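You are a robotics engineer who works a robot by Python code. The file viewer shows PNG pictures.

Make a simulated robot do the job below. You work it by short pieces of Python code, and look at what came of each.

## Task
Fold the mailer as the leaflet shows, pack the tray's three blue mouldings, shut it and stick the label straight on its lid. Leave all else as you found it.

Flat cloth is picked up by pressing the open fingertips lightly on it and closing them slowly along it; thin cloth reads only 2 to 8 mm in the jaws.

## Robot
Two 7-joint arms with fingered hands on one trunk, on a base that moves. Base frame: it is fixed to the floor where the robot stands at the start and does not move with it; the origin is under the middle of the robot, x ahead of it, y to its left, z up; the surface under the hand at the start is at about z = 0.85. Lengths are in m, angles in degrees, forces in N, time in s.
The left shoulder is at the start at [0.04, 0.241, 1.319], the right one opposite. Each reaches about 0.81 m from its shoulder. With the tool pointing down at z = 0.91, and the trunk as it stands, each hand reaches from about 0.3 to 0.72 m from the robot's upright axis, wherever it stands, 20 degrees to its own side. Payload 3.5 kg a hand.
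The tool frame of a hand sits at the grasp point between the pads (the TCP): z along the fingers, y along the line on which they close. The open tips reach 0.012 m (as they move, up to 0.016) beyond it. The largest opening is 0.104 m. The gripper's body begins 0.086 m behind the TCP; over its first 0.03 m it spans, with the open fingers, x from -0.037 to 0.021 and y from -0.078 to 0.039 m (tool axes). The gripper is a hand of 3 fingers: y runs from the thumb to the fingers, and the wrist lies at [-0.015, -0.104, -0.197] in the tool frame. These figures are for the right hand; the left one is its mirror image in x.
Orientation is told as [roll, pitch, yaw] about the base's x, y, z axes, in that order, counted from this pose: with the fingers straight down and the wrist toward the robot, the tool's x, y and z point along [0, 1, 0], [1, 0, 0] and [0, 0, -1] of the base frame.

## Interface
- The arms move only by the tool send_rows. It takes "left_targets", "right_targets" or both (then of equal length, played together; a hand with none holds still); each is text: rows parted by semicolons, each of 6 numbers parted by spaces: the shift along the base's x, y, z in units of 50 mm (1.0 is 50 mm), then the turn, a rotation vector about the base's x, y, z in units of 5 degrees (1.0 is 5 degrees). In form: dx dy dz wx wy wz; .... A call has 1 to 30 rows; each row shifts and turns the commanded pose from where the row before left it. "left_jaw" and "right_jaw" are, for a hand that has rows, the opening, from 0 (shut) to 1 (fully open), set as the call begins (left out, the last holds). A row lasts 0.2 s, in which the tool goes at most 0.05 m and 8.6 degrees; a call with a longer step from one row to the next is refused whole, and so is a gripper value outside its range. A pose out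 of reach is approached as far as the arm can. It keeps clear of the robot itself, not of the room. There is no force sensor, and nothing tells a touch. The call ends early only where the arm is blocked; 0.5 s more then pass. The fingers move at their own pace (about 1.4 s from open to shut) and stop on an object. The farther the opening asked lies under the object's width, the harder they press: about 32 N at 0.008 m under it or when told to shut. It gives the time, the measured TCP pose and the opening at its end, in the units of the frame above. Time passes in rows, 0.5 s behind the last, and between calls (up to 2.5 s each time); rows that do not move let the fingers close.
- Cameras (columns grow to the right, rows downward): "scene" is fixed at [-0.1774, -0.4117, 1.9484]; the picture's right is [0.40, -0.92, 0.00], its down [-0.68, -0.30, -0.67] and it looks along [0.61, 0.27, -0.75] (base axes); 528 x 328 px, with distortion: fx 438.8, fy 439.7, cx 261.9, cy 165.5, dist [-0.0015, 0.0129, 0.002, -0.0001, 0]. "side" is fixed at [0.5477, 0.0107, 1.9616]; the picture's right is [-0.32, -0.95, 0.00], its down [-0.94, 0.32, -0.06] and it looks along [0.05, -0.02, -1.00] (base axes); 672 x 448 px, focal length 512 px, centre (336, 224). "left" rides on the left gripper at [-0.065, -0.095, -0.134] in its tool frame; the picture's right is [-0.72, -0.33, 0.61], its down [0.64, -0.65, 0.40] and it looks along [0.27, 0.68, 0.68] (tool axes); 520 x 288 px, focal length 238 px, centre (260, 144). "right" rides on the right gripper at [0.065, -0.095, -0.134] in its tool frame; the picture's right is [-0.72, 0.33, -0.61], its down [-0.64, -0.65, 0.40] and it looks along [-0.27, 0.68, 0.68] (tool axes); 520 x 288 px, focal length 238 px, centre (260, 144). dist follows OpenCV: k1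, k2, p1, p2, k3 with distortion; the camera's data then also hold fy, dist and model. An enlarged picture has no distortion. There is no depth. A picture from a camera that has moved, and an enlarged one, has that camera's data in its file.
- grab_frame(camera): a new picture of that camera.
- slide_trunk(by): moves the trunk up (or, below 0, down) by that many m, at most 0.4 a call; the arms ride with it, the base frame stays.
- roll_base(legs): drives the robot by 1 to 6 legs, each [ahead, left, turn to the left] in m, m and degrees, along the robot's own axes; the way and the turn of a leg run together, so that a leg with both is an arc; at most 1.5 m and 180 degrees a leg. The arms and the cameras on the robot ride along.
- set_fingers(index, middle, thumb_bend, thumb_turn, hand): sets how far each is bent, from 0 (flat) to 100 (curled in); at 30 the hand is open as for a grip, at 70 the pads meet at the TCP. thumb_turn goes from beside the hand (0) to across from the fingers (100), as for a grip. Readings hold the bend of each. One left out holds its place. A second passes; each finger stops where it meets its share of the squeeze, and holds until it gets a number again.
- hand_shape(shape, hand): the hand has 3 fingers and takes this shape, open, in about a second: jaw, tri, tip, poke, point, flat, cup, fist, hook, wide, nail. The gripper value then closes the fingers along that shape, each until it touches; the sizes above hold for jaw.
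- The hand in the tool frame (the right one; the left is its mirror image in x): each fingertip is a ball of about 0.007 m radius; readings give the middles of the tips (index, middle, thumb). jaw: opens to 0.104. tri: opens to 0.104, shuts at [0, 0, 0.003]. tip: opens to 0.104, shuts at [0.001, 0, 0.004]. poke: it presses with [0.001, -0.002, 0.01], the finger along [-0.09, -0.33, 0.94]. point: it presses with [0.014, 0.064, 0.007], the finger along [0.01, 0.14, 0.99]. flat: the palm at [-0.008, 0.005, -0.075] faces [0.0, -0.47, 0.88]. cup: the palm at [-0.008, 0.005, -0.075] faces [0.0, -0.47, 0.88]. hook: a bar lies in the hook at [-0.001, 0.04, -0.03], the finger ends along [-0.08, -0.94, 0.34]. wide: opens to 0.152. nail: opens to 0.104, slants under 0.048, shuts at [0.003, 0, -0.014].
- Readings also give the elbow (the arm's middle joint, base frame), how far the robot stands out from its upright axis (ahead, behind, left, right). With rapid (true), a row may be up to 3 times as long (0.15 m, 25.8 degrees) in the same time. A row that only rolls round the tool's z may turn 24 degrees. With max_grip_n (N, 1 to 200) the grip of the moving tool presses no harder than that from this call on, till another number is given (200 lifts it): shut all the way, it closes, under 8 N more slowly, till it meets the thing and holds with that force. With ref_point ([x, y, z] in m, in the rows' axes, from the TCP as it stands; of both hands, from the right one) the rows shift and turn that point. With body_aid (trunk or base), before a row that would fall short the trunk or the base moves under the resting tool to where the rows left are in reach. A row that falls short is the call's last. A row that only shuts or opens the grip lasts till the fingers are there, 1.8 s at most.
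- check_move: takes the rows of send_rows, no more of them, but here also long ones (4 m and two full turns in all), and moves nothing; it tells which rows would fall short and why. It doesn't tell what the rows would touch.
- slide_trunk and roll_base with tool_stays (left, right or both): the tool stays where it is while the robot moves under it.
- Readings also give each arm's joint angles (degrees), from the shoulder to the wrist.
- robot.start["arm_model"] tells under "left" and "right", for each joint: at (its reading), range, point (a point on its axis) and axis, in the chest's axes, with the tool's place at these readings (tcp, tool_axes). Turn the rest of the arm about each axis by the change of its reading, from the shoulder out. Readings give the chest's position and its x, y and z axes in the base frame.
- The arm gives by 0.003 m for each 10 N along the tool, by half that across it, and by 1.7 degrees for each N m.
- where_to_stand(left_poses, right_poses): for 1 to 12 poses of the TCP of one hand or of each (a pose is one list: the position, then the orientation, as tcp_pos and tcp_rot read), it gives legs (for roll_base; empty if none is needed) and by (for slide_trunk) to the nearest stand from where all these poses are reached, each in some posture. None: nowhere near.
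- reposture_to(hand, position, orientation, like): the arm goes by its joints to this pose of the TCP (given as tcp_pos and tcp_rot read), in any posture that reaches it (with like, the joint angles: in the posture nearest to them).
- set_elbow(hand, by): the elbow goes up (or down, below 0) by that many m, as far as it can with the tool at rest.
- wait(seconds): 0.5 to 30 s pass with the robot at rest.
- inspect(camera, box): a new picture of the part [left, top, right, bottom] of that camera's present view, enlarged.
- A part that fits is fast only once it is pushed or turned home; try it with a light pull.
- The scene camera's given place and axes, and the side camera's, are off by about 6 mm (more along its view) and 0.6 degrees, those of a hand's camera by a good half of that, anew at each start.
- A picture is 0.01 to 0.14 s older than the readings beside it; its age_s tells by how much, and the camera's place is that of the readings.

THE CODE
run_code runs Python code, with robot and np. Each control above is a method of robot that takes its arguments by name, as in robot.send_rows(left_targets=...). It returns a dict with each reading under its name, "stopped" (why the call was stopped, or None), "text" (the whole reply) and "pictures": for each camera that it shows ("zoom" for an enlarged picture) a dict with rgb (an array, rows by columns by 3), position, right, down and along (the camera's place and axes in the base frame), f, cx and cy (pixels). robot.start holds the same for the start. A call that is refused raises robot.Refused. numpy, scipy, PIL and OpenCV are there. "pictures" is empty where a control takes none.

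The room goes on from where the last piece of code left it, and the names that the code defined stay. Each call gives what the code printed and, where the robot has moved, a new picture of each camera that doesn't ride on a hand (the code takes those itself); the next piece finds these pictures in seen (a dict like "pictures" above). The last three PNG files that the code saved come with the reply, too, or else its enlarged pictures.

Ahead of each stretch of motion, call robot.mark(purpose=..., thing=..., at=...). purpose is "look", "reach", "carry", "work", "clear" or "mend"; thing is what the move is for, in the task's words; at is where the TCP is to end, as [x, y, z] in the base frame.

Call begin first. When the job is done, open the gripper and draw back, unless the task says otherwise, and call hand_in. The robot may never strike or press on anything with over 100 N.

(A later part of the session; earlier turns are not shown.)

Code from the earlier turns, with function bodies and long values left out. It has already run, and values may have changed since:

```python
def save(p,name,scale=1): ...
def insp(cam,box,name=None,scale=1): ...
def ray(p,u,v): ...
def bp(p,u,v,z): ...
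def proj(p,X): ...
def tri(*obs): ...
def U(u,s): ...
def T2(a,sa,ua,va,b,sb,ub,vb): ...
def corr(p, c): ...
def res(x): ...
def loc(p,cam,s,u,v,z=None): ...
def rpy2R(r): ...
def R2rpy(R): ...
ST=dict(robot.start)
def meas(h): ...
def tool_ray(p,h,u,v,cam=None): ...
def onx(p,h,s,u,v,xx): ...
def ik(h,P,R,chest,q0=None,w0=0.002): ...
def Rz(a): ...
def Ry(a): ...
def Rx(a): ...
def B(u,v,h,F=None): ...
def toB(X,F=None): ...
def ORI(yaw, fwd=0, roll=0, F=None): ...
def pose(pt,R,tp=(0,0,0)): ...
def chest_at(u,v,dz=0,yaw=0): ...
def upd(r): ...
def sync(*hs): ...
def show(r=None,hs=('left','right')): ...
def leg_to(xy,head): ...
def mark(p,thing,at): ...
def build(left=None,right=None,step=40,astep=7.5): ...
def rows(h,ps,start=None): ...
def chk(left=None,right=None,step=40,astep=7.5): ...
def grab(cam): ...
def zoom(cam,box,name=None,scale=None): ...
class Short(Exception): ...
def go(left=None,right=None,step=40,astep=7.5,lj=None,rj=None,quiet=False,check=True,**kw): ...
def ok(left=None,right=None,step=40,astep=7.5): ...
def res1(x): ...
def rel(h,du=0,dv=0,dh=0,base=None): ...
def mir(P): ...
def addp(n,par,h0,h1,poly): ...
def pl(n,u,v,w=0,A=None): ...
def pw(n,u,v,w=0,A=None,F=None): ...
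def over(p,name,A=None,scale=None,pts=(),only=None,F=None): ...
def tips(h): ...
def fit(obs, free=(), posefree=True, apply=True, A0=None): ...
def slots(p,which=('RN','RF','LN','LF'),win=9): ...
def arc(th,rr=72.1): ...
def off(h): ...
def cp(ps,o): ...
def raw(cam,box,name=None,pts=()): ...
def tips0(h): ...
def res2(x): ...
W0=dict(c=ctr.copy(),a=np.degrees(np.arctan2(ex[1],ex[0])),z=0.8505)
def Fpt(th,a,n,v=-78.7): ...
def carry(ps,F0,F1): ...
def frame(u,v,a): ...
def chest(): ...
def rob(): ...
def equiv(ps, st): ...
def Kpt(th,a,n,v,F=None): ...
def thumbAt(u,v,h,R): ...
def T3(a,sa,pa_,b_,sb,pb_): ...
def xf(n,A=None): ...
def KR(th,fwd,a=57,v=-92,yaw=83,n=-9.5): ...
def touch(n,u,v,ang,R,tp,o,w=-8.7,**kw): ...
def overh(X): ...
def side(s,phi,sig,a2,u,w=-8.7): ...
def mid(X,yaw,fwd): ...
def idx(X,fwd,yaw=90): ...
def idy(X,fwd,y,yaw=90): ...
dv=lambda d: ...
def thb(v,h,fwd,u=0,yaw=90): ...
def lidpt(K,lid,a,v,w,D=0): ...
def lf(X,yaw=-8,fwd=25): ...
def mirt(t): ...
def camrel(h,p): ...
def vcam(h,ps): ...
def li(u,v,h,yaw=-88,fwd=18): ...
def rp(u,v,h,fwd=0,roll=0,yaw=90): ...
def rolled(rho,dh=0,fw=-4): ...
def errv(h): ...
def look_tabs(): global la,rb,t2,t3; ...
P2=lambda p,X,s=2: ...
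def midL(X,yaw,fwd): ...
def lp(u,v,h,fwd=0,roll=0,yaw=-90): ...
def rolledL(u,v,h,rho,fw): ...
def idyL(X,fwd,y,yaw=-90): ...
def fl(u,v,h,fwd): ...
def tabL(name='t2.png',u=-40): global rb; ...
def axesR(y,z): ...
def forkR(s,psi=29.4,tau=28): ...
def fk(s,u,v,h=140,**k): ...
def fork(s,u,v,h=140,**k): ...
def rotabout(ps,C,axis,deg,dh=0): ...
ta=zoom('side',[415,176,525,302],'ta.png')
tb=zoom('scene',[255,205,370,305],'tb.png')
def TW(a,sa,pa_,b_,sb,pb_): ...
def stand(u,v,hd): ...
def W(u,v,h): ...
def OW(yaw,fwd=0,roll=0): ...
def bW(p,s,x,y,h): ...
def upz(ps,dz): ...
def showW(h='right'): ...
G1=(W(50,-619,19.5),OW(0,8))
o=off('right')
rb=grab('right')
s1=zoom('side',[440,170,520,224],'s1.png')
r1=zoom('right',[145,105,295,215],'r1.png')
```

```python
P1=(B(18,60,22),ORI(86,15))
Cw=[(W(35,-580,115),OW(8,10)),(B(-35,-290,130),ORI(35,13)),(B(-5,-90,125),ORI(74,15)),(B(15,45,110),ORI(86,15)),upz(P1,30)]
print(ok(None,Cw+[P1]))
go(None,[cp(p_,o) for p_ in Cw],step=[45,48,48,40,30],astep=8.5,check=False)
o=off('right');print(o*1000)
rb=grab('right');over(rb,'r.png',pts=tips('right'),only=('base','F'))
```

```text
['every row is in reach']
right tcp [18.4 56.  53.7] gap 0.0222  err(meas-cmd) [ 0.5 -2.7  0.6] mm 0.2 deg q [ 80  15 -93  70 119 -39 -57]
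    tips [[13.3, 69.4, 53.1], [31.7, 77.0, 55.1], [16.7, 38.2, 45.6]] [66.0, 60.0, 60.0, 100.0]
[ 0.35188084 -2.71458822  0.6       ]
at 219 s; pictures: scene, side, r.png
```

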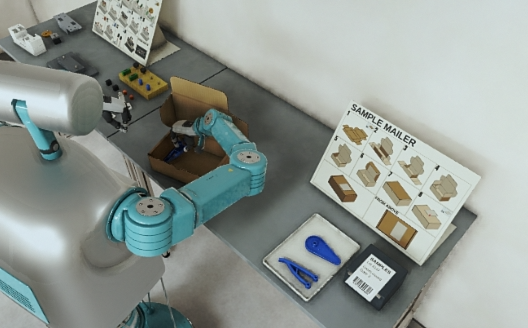

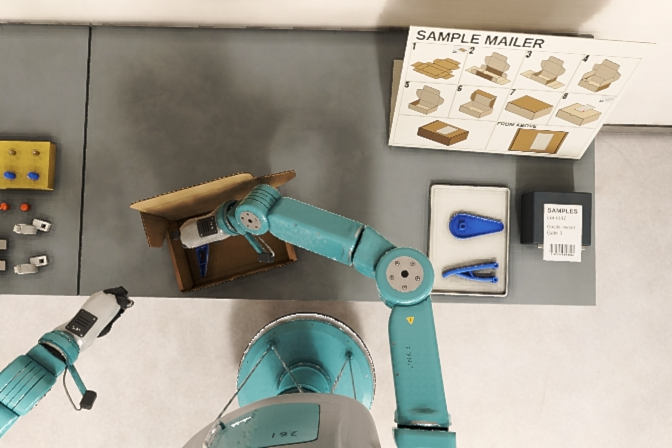

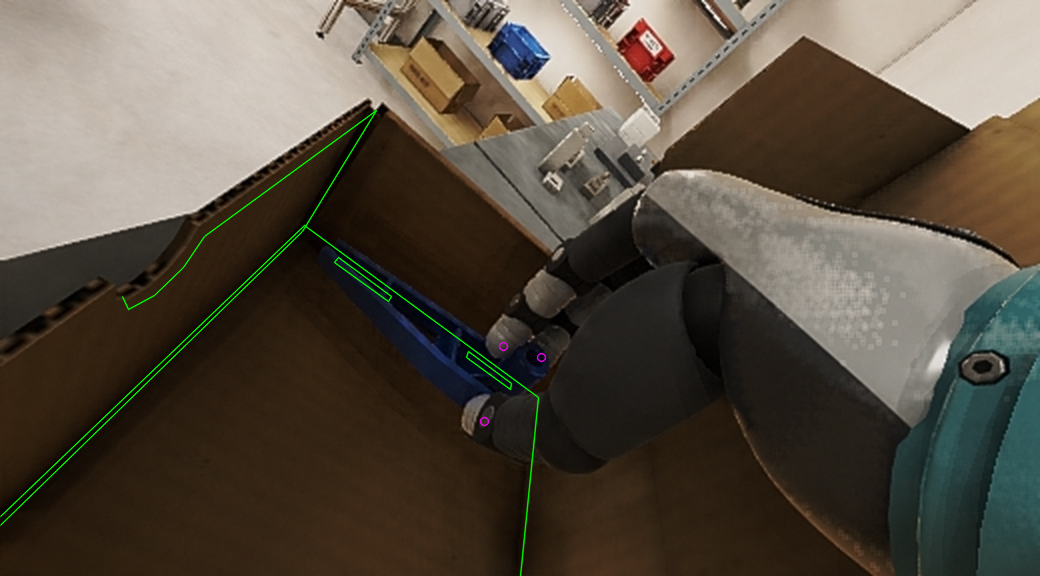

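```python
go(None,[cp(P1,o)],step=12,check=False)
G2=(W(-4,-568,13.9),OW(0,0))
mark('clear','blue moulding (lever)',upz(P1,95)[0])
go(None,[None],rj=0.37,quiet=True,check=False)
r1=grab('right');save(r1,'r1.png',2)
go(None,[cp(upz(P1,25),o),cp((B(8,45,112),ORI(82,10)),o)],step=[25,45],quiet=True,check=False)
mark('reach','blue moulding (cover)',G2[0])
oT=np.array([0.0003,0.001,-0.0013])
go(None,[cp((B(-15,-130,120),ORI(62,5)),o),cp((W(-10,-480,95),OW(12,0)),oT),cp(upz(G2,50),oT),cp(upz(G2,18),oT)],step=[48,48,40,25],astep=8.5,rj=0.63,quiet=True);showW()
rb=grab('right');over(rb,'r.png',pts=[W(-4.3,-564,15.6),W(-30.3,-566,11),W(22.2,-574.8,11)]+tips('right'),only=('T',))
z0=zoom('side',[115,155,325,305],'z0.png')
```

```text
right tcp [16.9 62.2 22. ] gap 0.0222  err(meas-cmd) [-0.7 -0.5  0.6] mm 0.2 deg q [ 76  12 -94  66 121 -37 -61]
    tips [[11.8, 75.7, 21.4], [30.2, 83.2, 23.4], [15.1, 44.5, 13.9]] [66.0, 59.0, 60.0, 100.0]
right W0 tcp [  -3.7 -567.8   33. ] gap 0.0631 tips [[35.0, -562.5, 29.3], [36.2, -578.8, 29.9], [-43.1, -567.0, 29.9]] [45.0, 45.0, 46.0, 99.0] off [ 0.6  1.1 -0.2] q [ 102.   94. -122.  115.   43.  -39.   58.]
at 230 s; pictures: scene, side, r1.png, r.png, z0.png
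```

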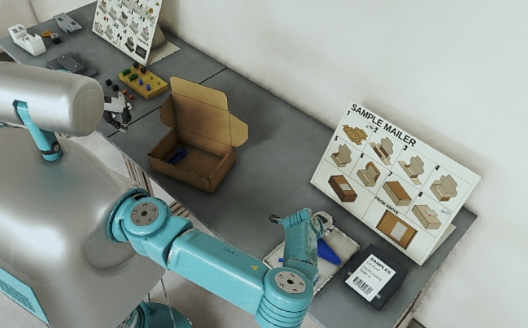

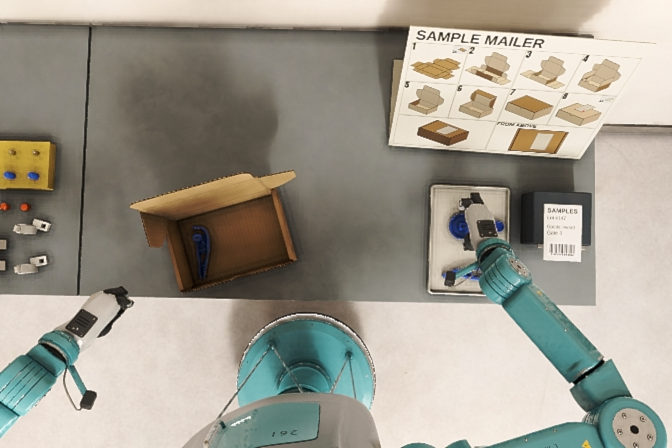

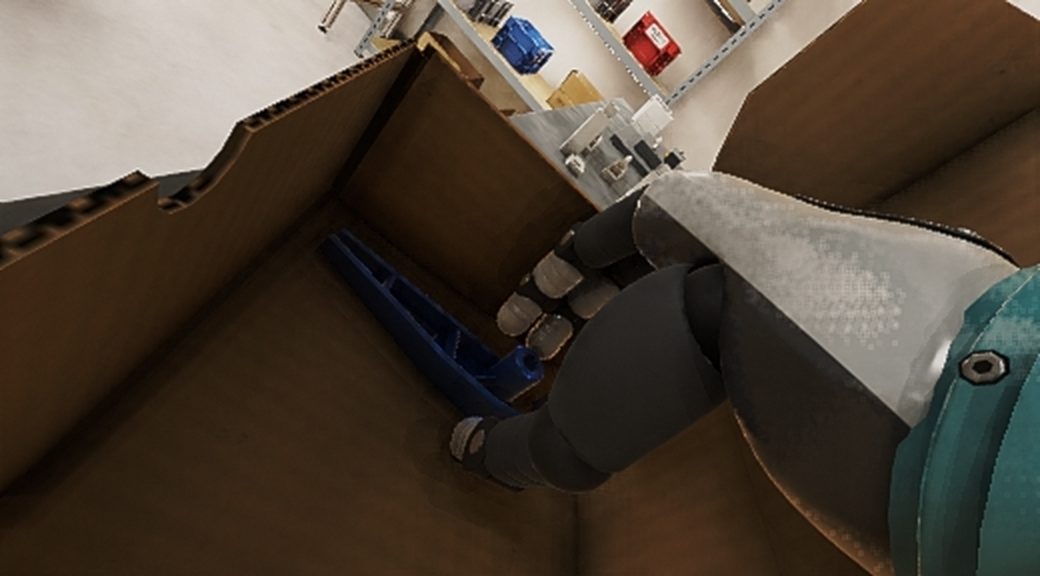

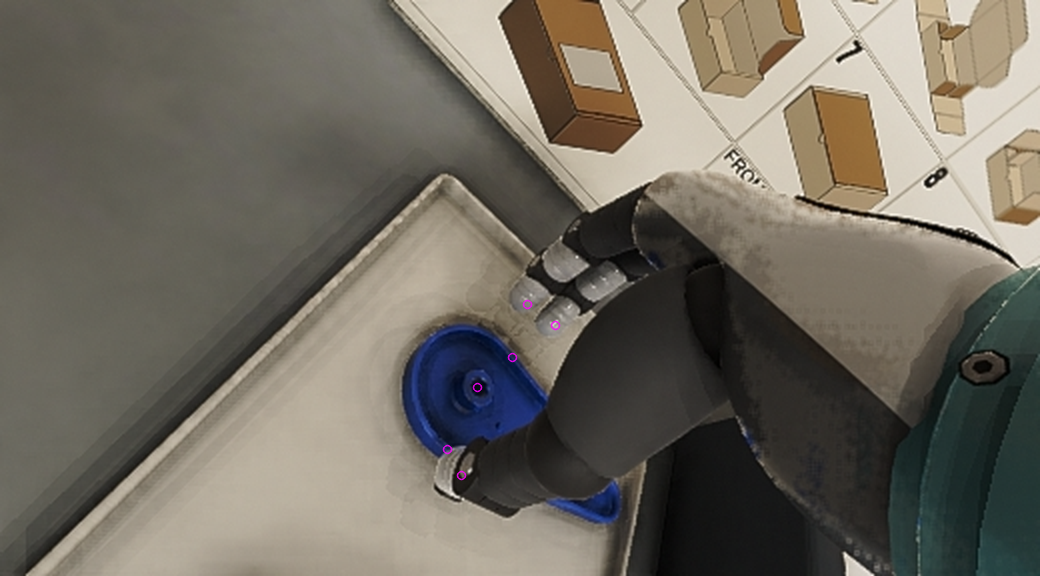

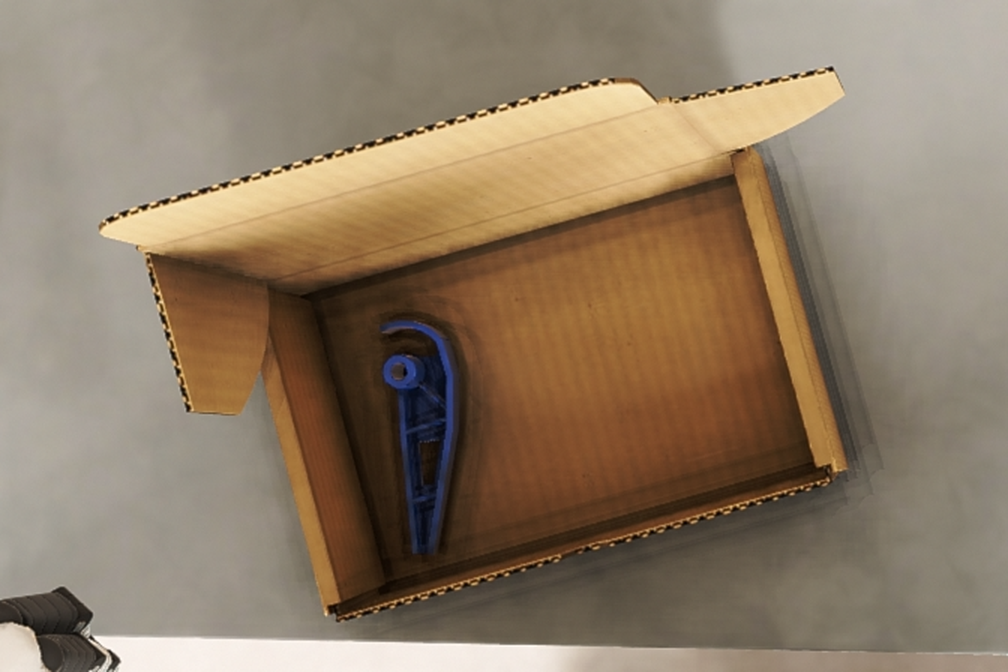

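```python
oT=off('right')
go(None,[cp(upz(G2,0.2),oT)],step=10,quiet=True,check=False);showW()
go(None,[None],rj=0,max_grip_n=14,quiet=True,check=False);showW()
mark('carry','blue moulding (cover)',B(-28,6,15))
go(None,[cp(upz(G2,40),oT)],step=20,quiet=True,check=False);showW()
s1=zoom('side',[435,195,525,255],'s1.png');r1=zoom('right',[185,150,335,270],'r1.png')
```

```text
right W0 tcp [  -4.7 -568.7   14.7] gap 0.0631 tips [[34.1, -563.3, 11.2], [35.2, -579.6, 11.8], [-44.1, -568.0, 11.4]] [45.0, 45.0, 46.0, 99.0] off [-0.2  0.6  0.4] q [ 100.   92. -124.  113.   38.  -36.   63.]
right W0 tcp [  -5.  -568.    15.7] gap 0.0548 tips [[26.2, -561.4, 11.7], [28.7, -579.2, 12.1], [-42.3, -567.7, 11.5]] [51.0, 50.0, 48.0, 100.0] off [-0.3  1.3  1.4] q [ 100.   92. -124.  114.   39.  -36.   62.]
right W0 tcp [  -3.7 -568.4   53.7] gap 0.0355 tips [[19.6, -562.2, 50.0], [21.7, -579.3, 50.0], [-29.3, -568.7, 51.9]] [57.0, 56.0, 55.0, 100.0] off [ 0.8  0.6 -0.4] q [ 101.   96. -118.  116.   47.  -42.   54.]
at 236 s; pictures: scene, side, s1.png, r1.png
```

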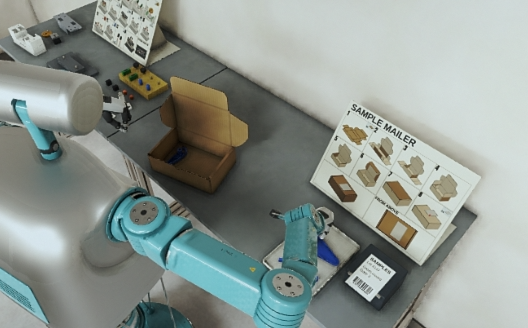

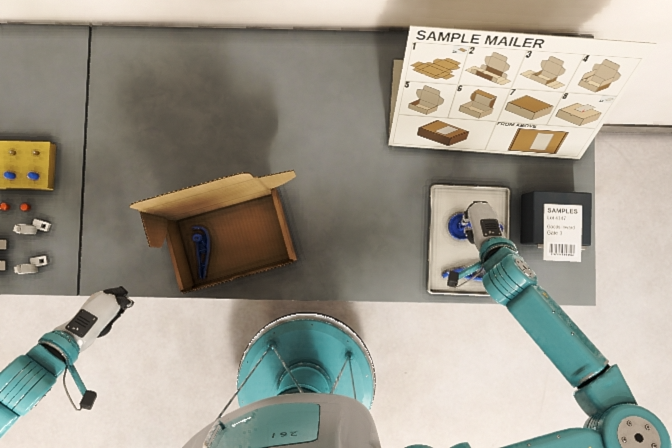

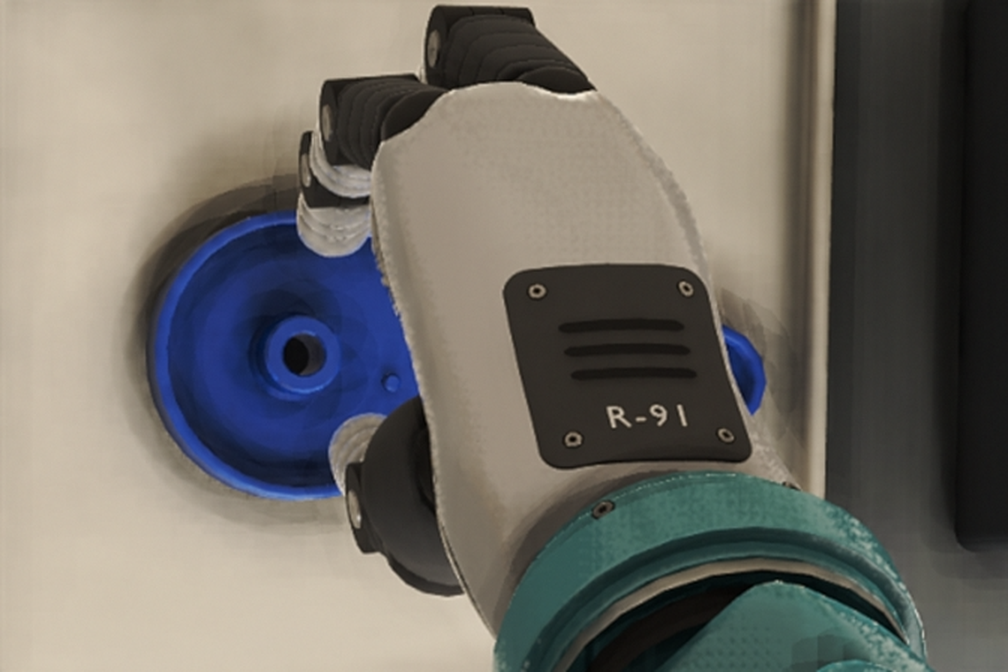

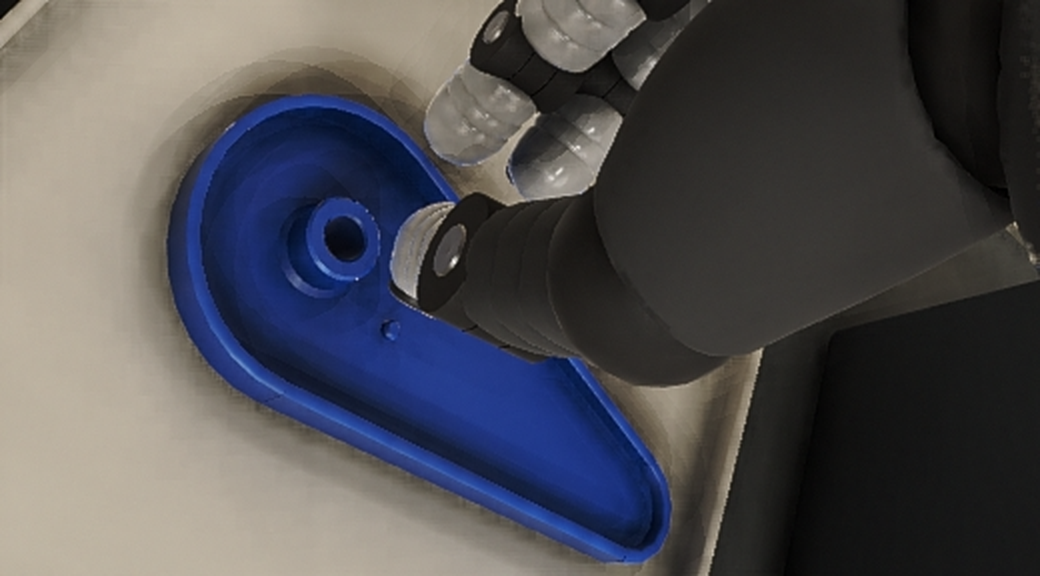

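```python
s1=zoom('side',[435,195,525,255],'s1.png');r1=zoom('right',[185,150,335,270],'r1.png')
r2=zoom('right',[205,175,265,225],'r2.png')
print('boss',TW(s1,1.5,(301,353),r1,2,(344,238)),'pin',TW(s1,1.5,(392,382),r1,2,(391,328)))
Xb=TW(s1,1.5,(301,353),r1,2,(344,238))[0]
pts=[W(Xb[0]+7*np.cos(a),Xb[1]+7*np.sin(a),h) for a in np.radians(np.arange(90,271,30)) for h in (Xb[2],Xb[2]-5,Xb[2]-10)]
over(r2,'r2.png',pts=pts,only=('T',))
```

```text
boss (array([  -5.2, -562.1,   17.2]), 2.3) pin (array([ -10.6, -580.4,   11.5]), 1.3)
at 240 s; pictures: s1.png, r1.png, r2.png
```

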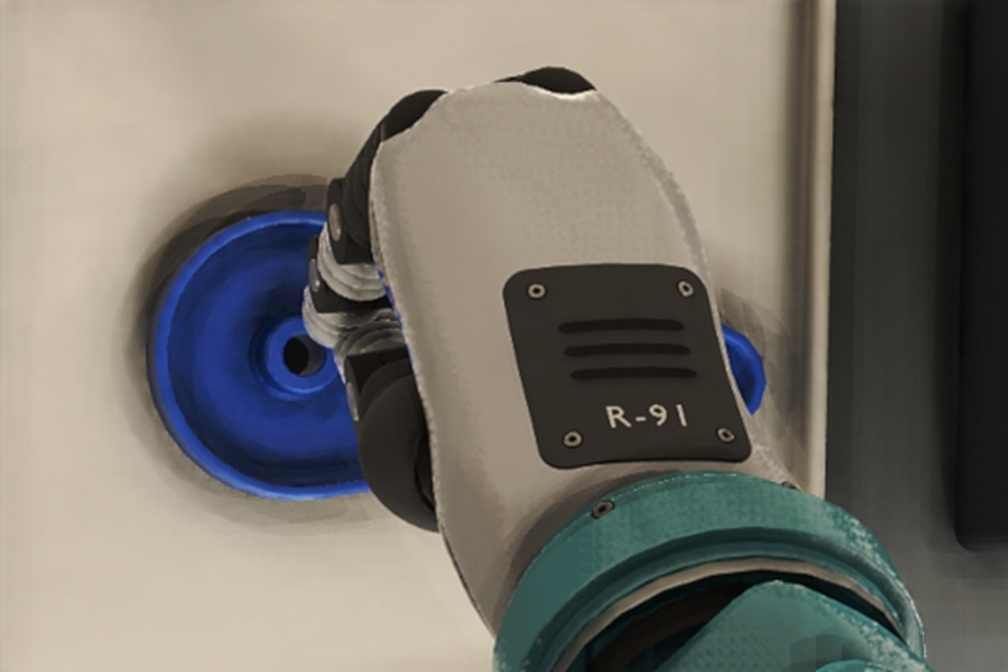

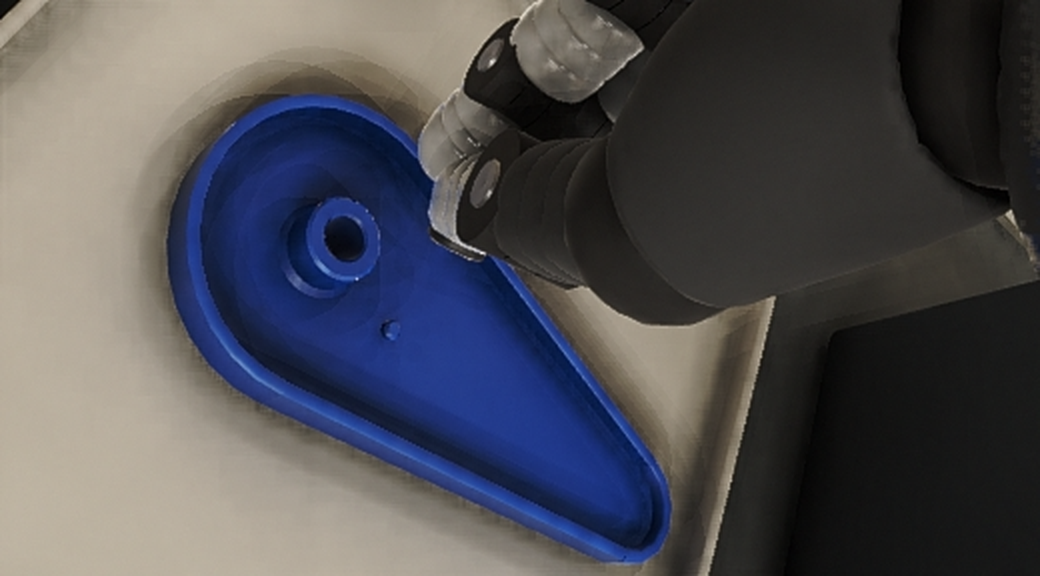

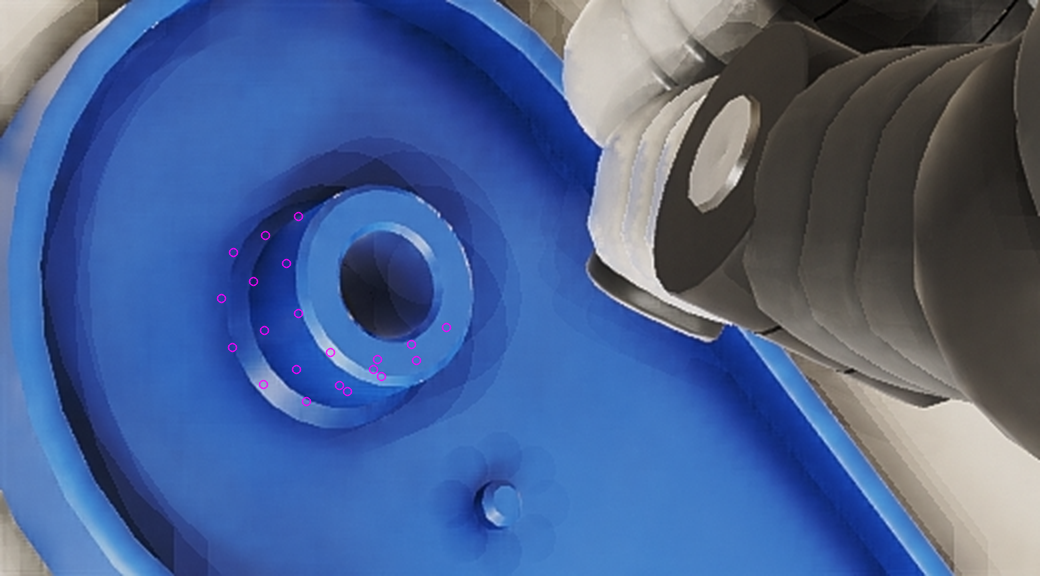

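```python
for n,a_,b_ in (('tip',(764,370),(660,535)),):
    print(n,bW(s1,1.5,*a_,10),bW(r1,2,*b_,10))
print('near rim',[bW(r1,2,x,y,11).tolist() for x,y in((270,383),(400,443),(520,505))],'far rim',[bW(r1,2,x,y,11).tolist() for x,y in((400,122),(560,330),(640,445))])
mark('mend','blue moulding (cover)',W(-7,-604,5))
upd(robot.hand_shape(shape='nail',hand='right'))
go(None,[cp((W(-7,-590,36),OW(-1,0)),oT),cp((W(-7,-603,22),OW(-1,0)),oT),None,None],rj=0.46,quiet=True,check=False);showW();print(ST['right_fingertips'])
r1=zoom('right',[185,140,335,260],'r1.png');s1=zoom('side',[435,195,525,255],'s1.png')
```

```text
tip [  -8.2 -651.9   10. ] [ -11.5 -652.4   10. ]
near rim [[-30.7, -565.9, 11.0], [-26.5, -591.9, 11.0], [-23.2, -619.0, 11.0]] far rim [[25.7, -564.5, 11.0], [10.6, -614.9, 11.0], [0.9, -641.3, 11.0]]
right W0 tcp [  -7.1 -602.8   21.6] gap 0.0513 tips [[22.1, -602.2, 30.8], [-10.7, -611.1, 70.7], [-36.1, -601.3, 34.4]] [60.0, 94.0, 39.0, 100.0] off [ 0.6  1.3 -0.6] q [  98.   96. -121.  110.   46.  -34.   53.]
[[0.0011, 0.0291, -0.0094], [-0.0085, -0.0037, -0.0491], [0.0009, -0.0291, -0.0126]]
at 243 s; pictures: scene, side, r1.png, s1.png
```

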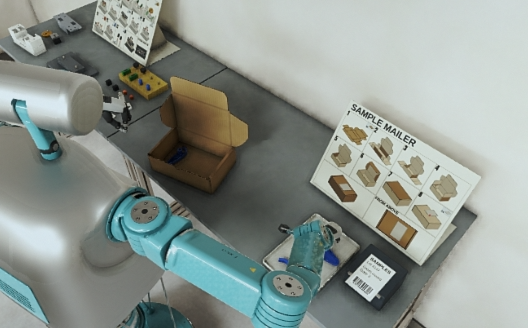

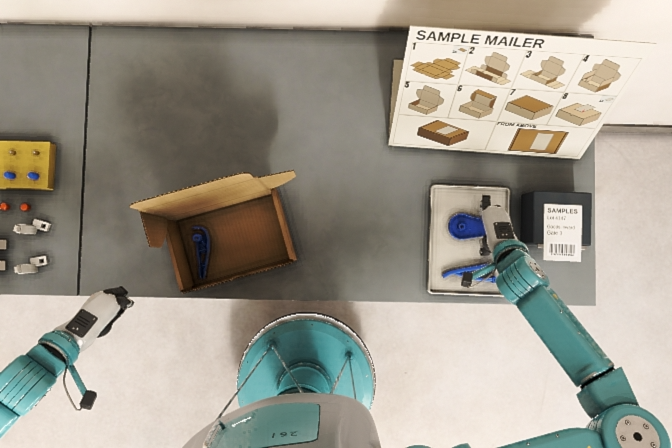

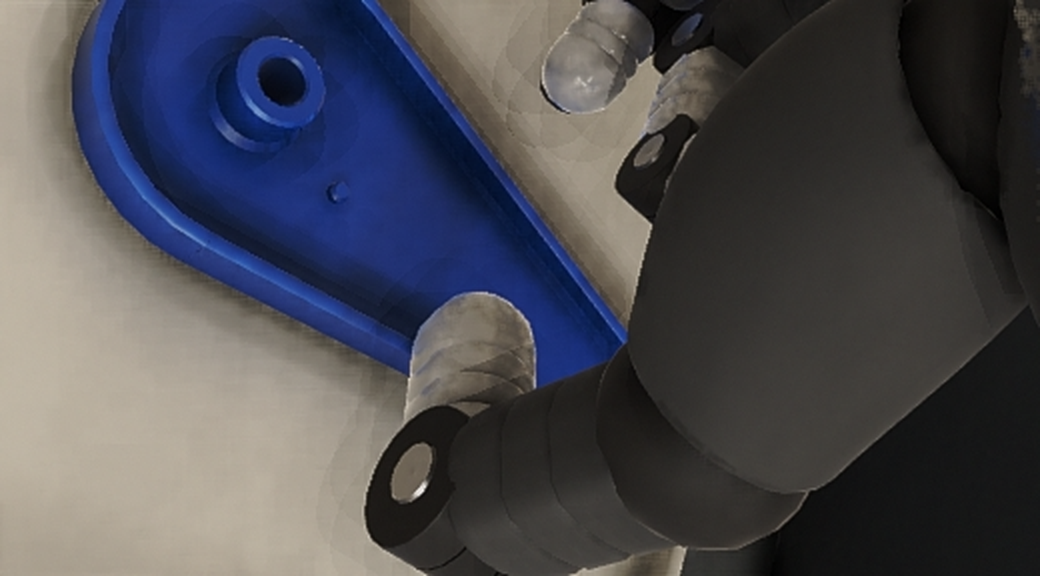

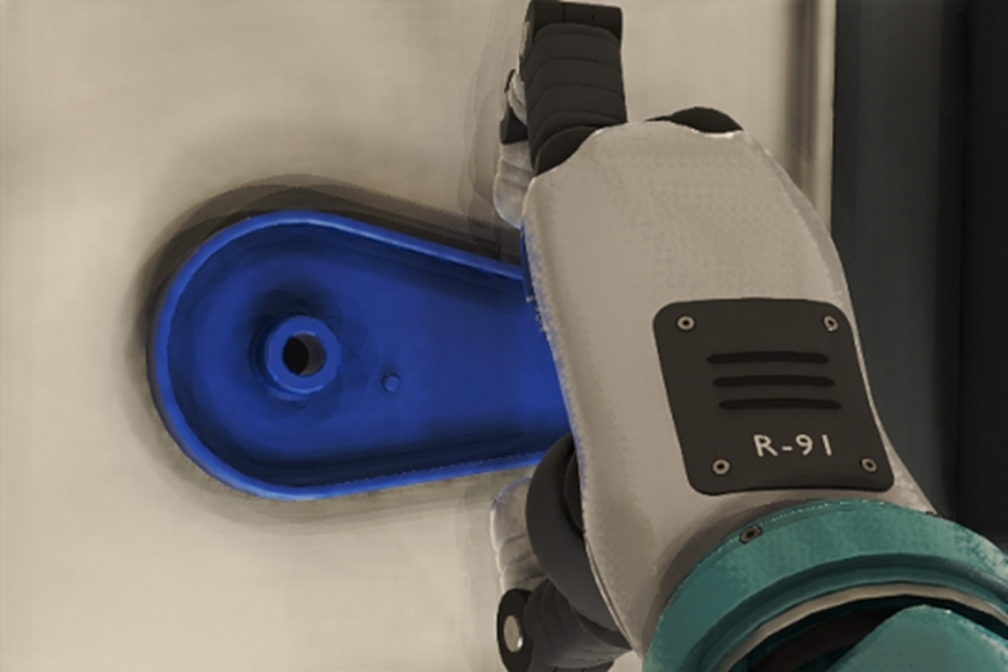

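```python
oT=off('right');G2=(W(-5.6,-606,-0.5),OW(-1,3))
go(None,[cp(upz(G2,12),oT),cp(G2,oT)],step=12,quiet=True,check=False);showW()
go(None,[None],rj=0,max_grip_n=6,quiet=True,check=False);showW()
r1=zoom('right',[165,120,335,260],'r1.png')
```

```text
right W0 tcp [  -6.2 -606.7   -0.8] gap 0.0482 tips [[24.0, -606.3, 15.0], [-13.3, -615.5, 45.3], [-38.8, -605.1, 11.7]] [60.0, 93.0, 38.0, 100.0] off [-0.2  0.9 -0.9] q [  96.   94. -126.  108.   31.  -28.   67.]
right W0 tcp [  -5.2 -606.8    0.5] gap 0.0341 tips [[17.7, -605.3, 16.4], [-12.0, -615.7, 51.2], [-32.4, -605.2, 14.3]] [70.0, 95.0, 47.0, 100.0] off [0.7 0.5 0.4] q [  96.   94. -126.  108.   31.  -28.   67.]
at 248 s; pictures: scene, side, r1.png
```

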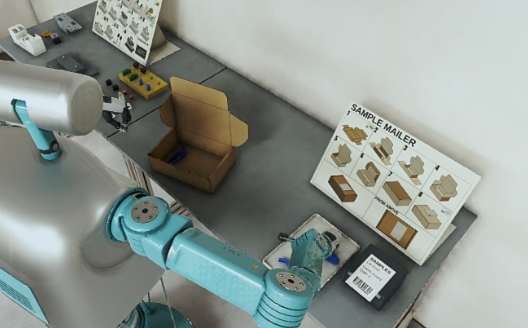

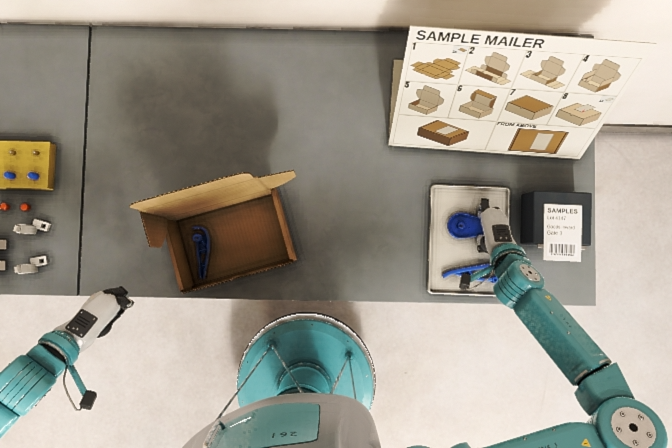

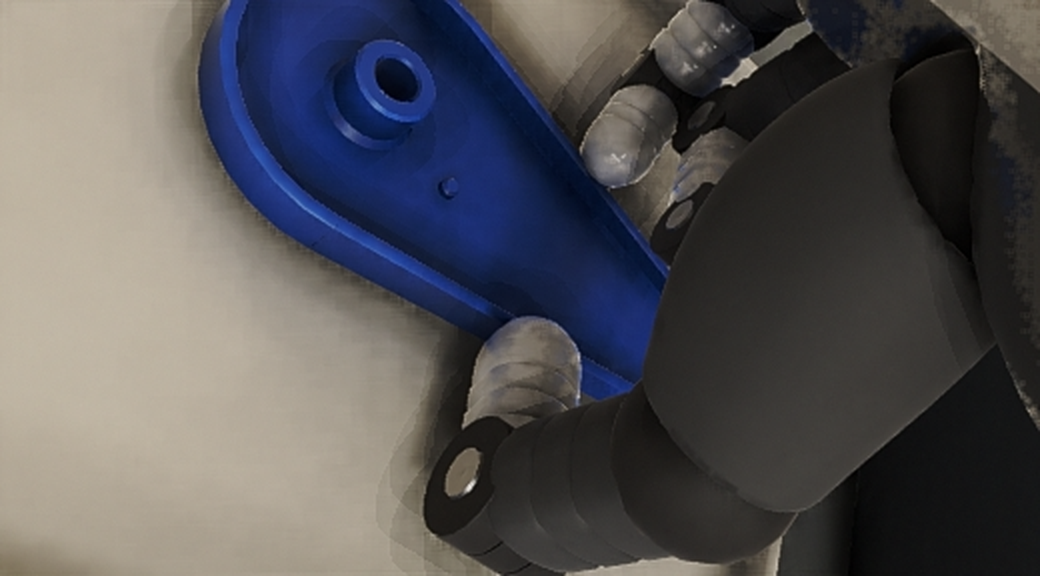

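```python
G2=(W(-6.3,-606.5,-5),OW(-1,0))
go(None,[None,None],rj=0.45,quiet=True,check=False)
go(None,[cp(G2,oT)],step=12,quiet=True,check=False);showW()
go(None,[None],rj=0,max_grip_n=6,quiet=True,check=False);showW()
r1=zoom('right',[165,110,335,260],'r1.png')
```

```text
right W0 tcp [  -5.2 -606.4   -3.1] gap 0.0465 tips [[24.2, -606.4, 11.9], [-8.8, -615.2, 44.2], [-36.5, -604.6, 11.5]] [61.0, 93.0, 39.0, 100.0] off [1.7 1.  1.3] q [  96.   93. -124.  106.   39.  -28.   60.]
right W0 tcp [  -5.3 -607.3   -3.4] gap 0.0376 tips [[18.6, -605.8, 10.6], [-9.0, -616.1, 43.9], [-32.2, -606.6, 11.4]] [69.0, 93.0, 43.0, 100.0] off [1.3 0.2 1. ] q [  95.   93. -124.  106.   39.  -28.   61.]
at 253 s; pictures: scene, side, r1.png
```

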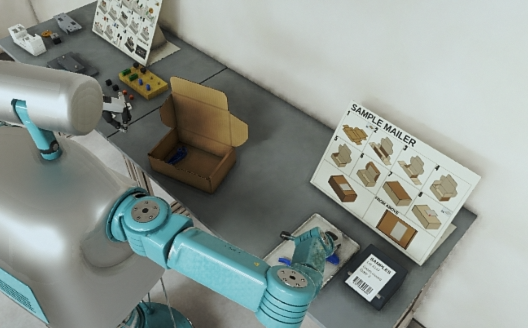

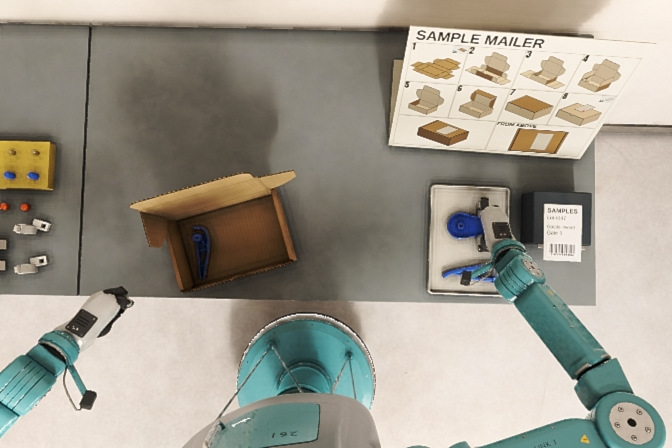

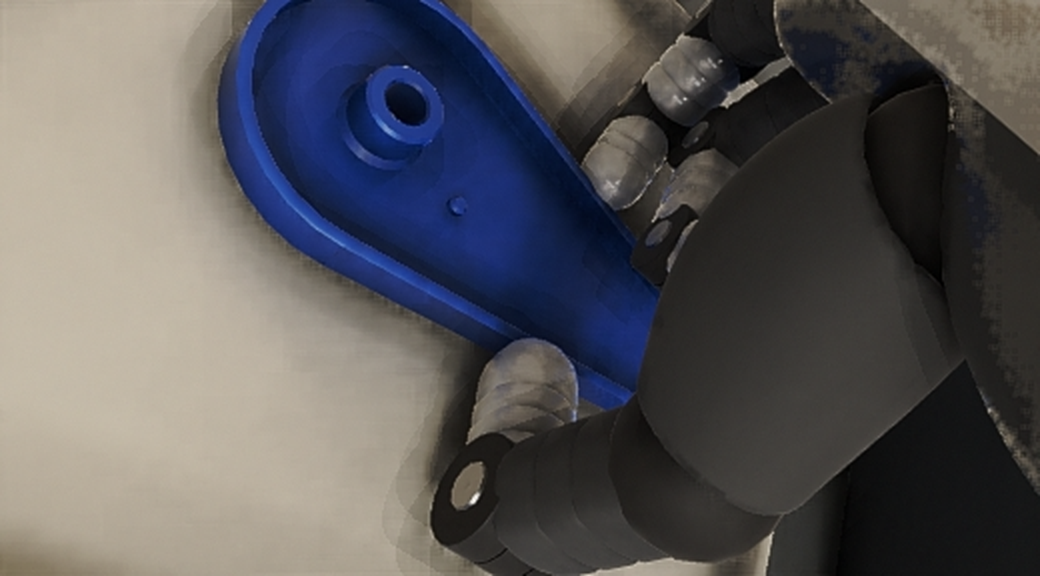

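```python
mark('carry','blue moulding (cover)',B(10,6,0))
go(None,[cp(upz(G2,24),oT)],step=8,quiet=True,check=False);showW()
r1=zoom('right',[165,110,335,260],'r1.png');s1=zoom('side',[435,195,525,255],'s1.png')
```

```text
right W0 tcp [  -7.6 -607.3   18.8] gap 0.0302 tips [[12.0, -605.7, 34.2], [-11.0, -616.1, 72.3], [-30.9, -606.4, 34.0]] [71.0, 97.0, 50.0, 100.0] off [-0.9  0.9 -0.8] q [  96.   96. -120.  109.   45.  -32.   54.]
at 255 s; pictures: scene, side, r1.png, s1.png
```

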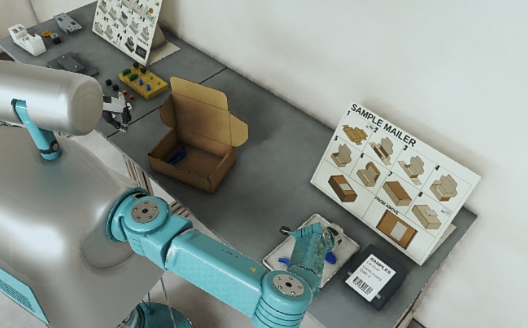

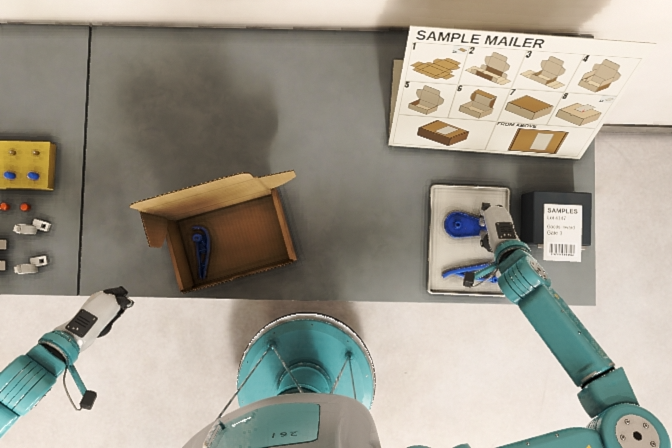

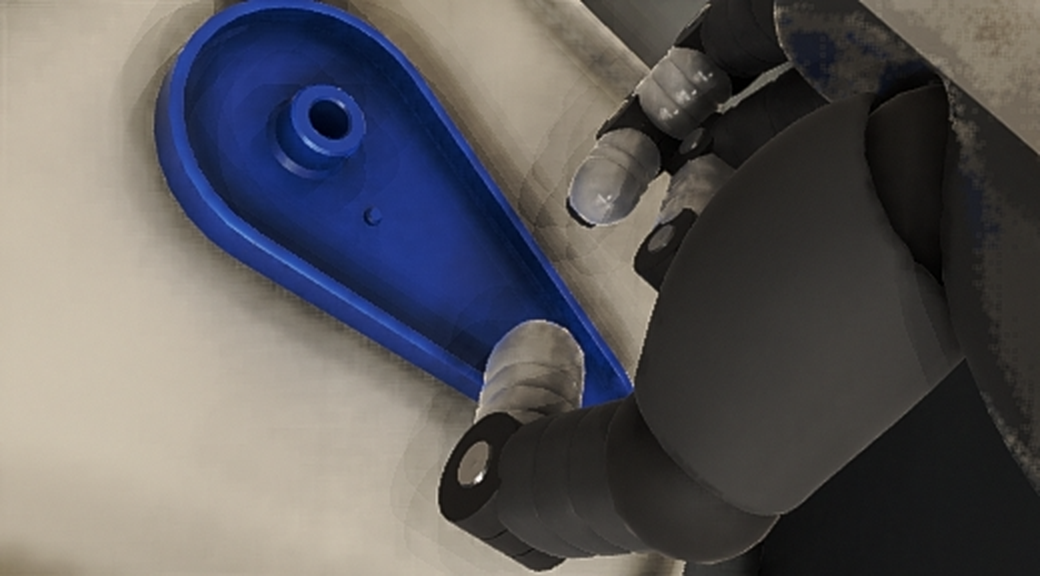

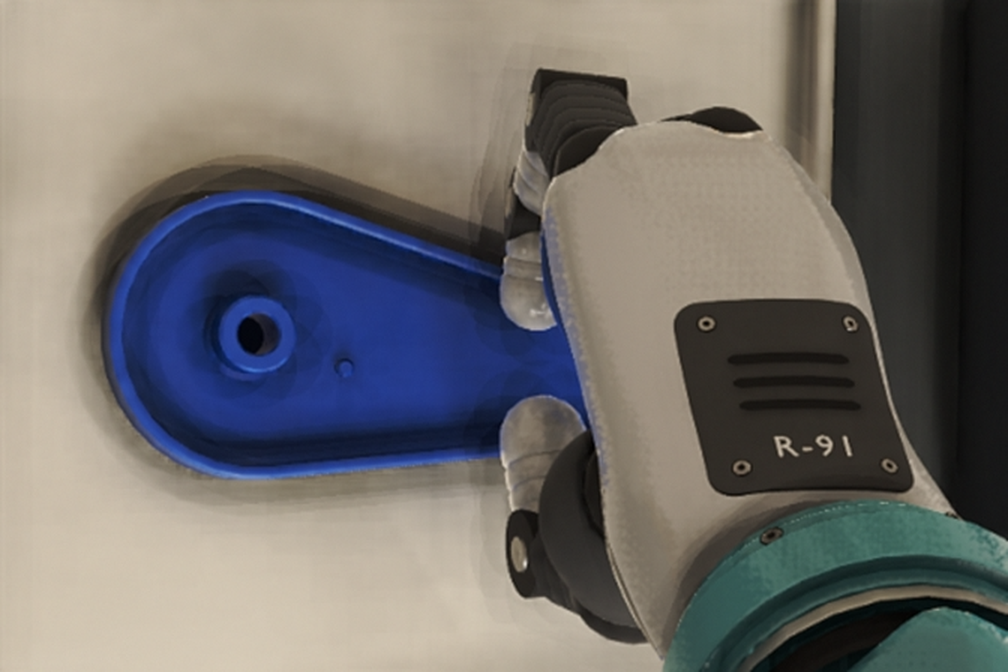

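```python
r2=zoom('right',[150,130,230,200],'r2.png')
s1=zoom('side',[435,195,525,255],'s1.png');r1=zoom('right',[165,110,335,260],'r1.png')
print('boss',TW(s1,1.5,(256,333),r1,2,(330,119)),'pin',TW(s1,1.5,(345,368),r1,2,(373,216)))
X=bp(r2,U(600,2),U(420,2),W0['z']+0.011)
for dz in(0,-0.005): print(np.round((proj(r2,X+[0,0,dz])+.5)*2-.5,1))
print(np.round(toB(r2['position'],W0)),np.round(toB(X,W0)));show(None,['right'])
```

```text
boss (array([  -0.8, -553.9,   14.1]), 1.4) pin (array([  -7.4, -572.3,    7.5]), 0.9)
[600. 420.]
[573.7 438.1]
[-105. -540.  155.] [ -25. -570.   11.]
right tcp [-118.1 -523.    18.8] gap 0.0302  err(meas-cmd) [-0.9  0.9 -0.8] mm 0.4 deg q [  96   96 -120  109   45  -32   54]
    tips [[-98.8, -526.6, 34.2], [-123.7, -530.5, 72.3], [-140.3, -516.0, 34.0]] [71.0, 97.0, 50.0, 100.0]
at 258 s; pictures: r2.png, s1.png, r1.png
```

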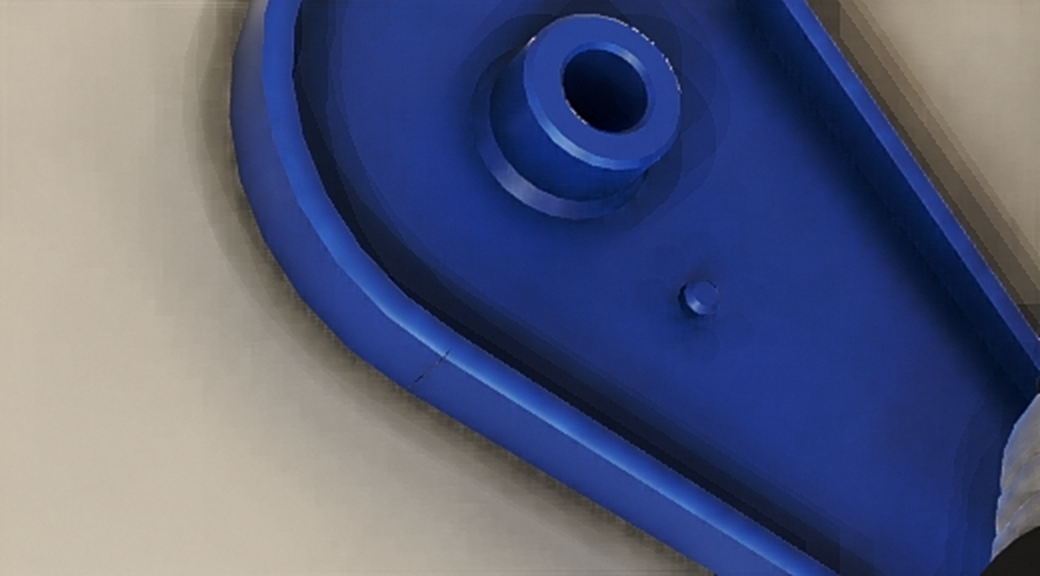

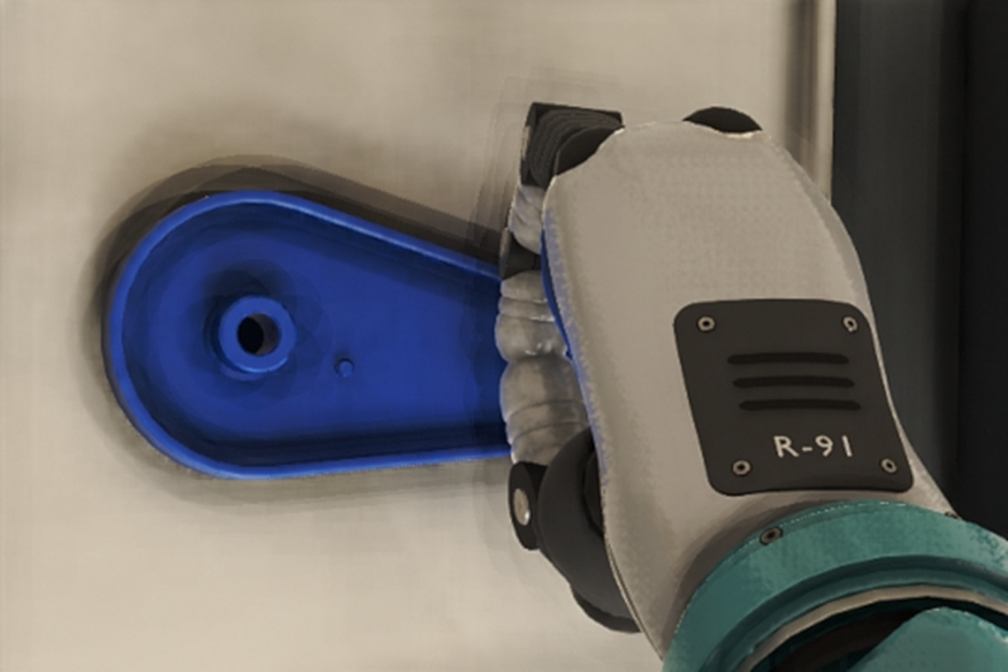

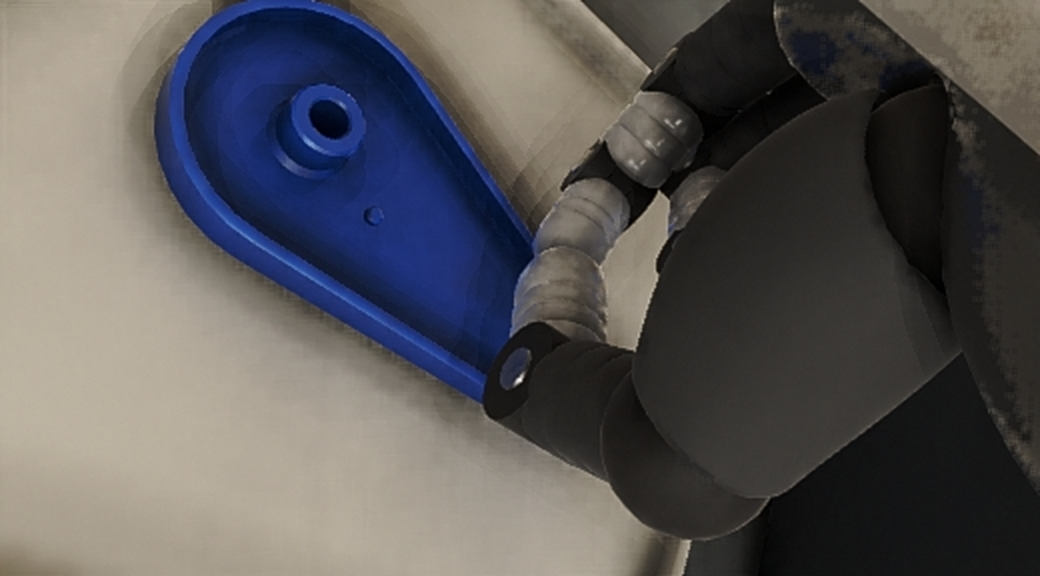

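```python
oT=off('right')
G2=(W(-2.3,-551.6,18),OW(-3,0))
mark('mend','blue moulding (cover)',G2[0])
go(None,[cp((W(-4,-575,42),OW(-2,0)),oT)],quiet=True,check=False)
upd(robot.hand_shape(shape='jaw',hand='right'))
go(None,[cp(upz(G2,22),oT),cp(upz(G2,19),oT),cp(upz(G2,16),oT),cp(upz(G2,13),oT),None,None],rj=0.175,max_grip_n=25,quiet=True,check=False);showW()
r1=zoom('right',[195,150,315,250]);over(r1,'r1.png',pts=[W(-0.8,-553.9,15)]+tips('right'),only=('T',))
s1=zoom('side',[435,195,525,255]);over(s1,'s1.png',pts=[W(-0.8,-553.9,15)]+tips('right'),only=('T',))
```

```text
right W0 tcp [  -0.9 -552.8   31.2] gap 0.0196 tips [[12.3, -547.1, 28.8], [15.3, -564.7, 28.0], [-14.0, -551.5, 29.3]] [68.0, 63.0, 63.0, 100.0] off [ 0.1 -0.6 -0.6] q [  96.   91. -118.  116.   37.  -42.   68.]
at 263 s; pictures: scene, side, r1.png, s1.png
```

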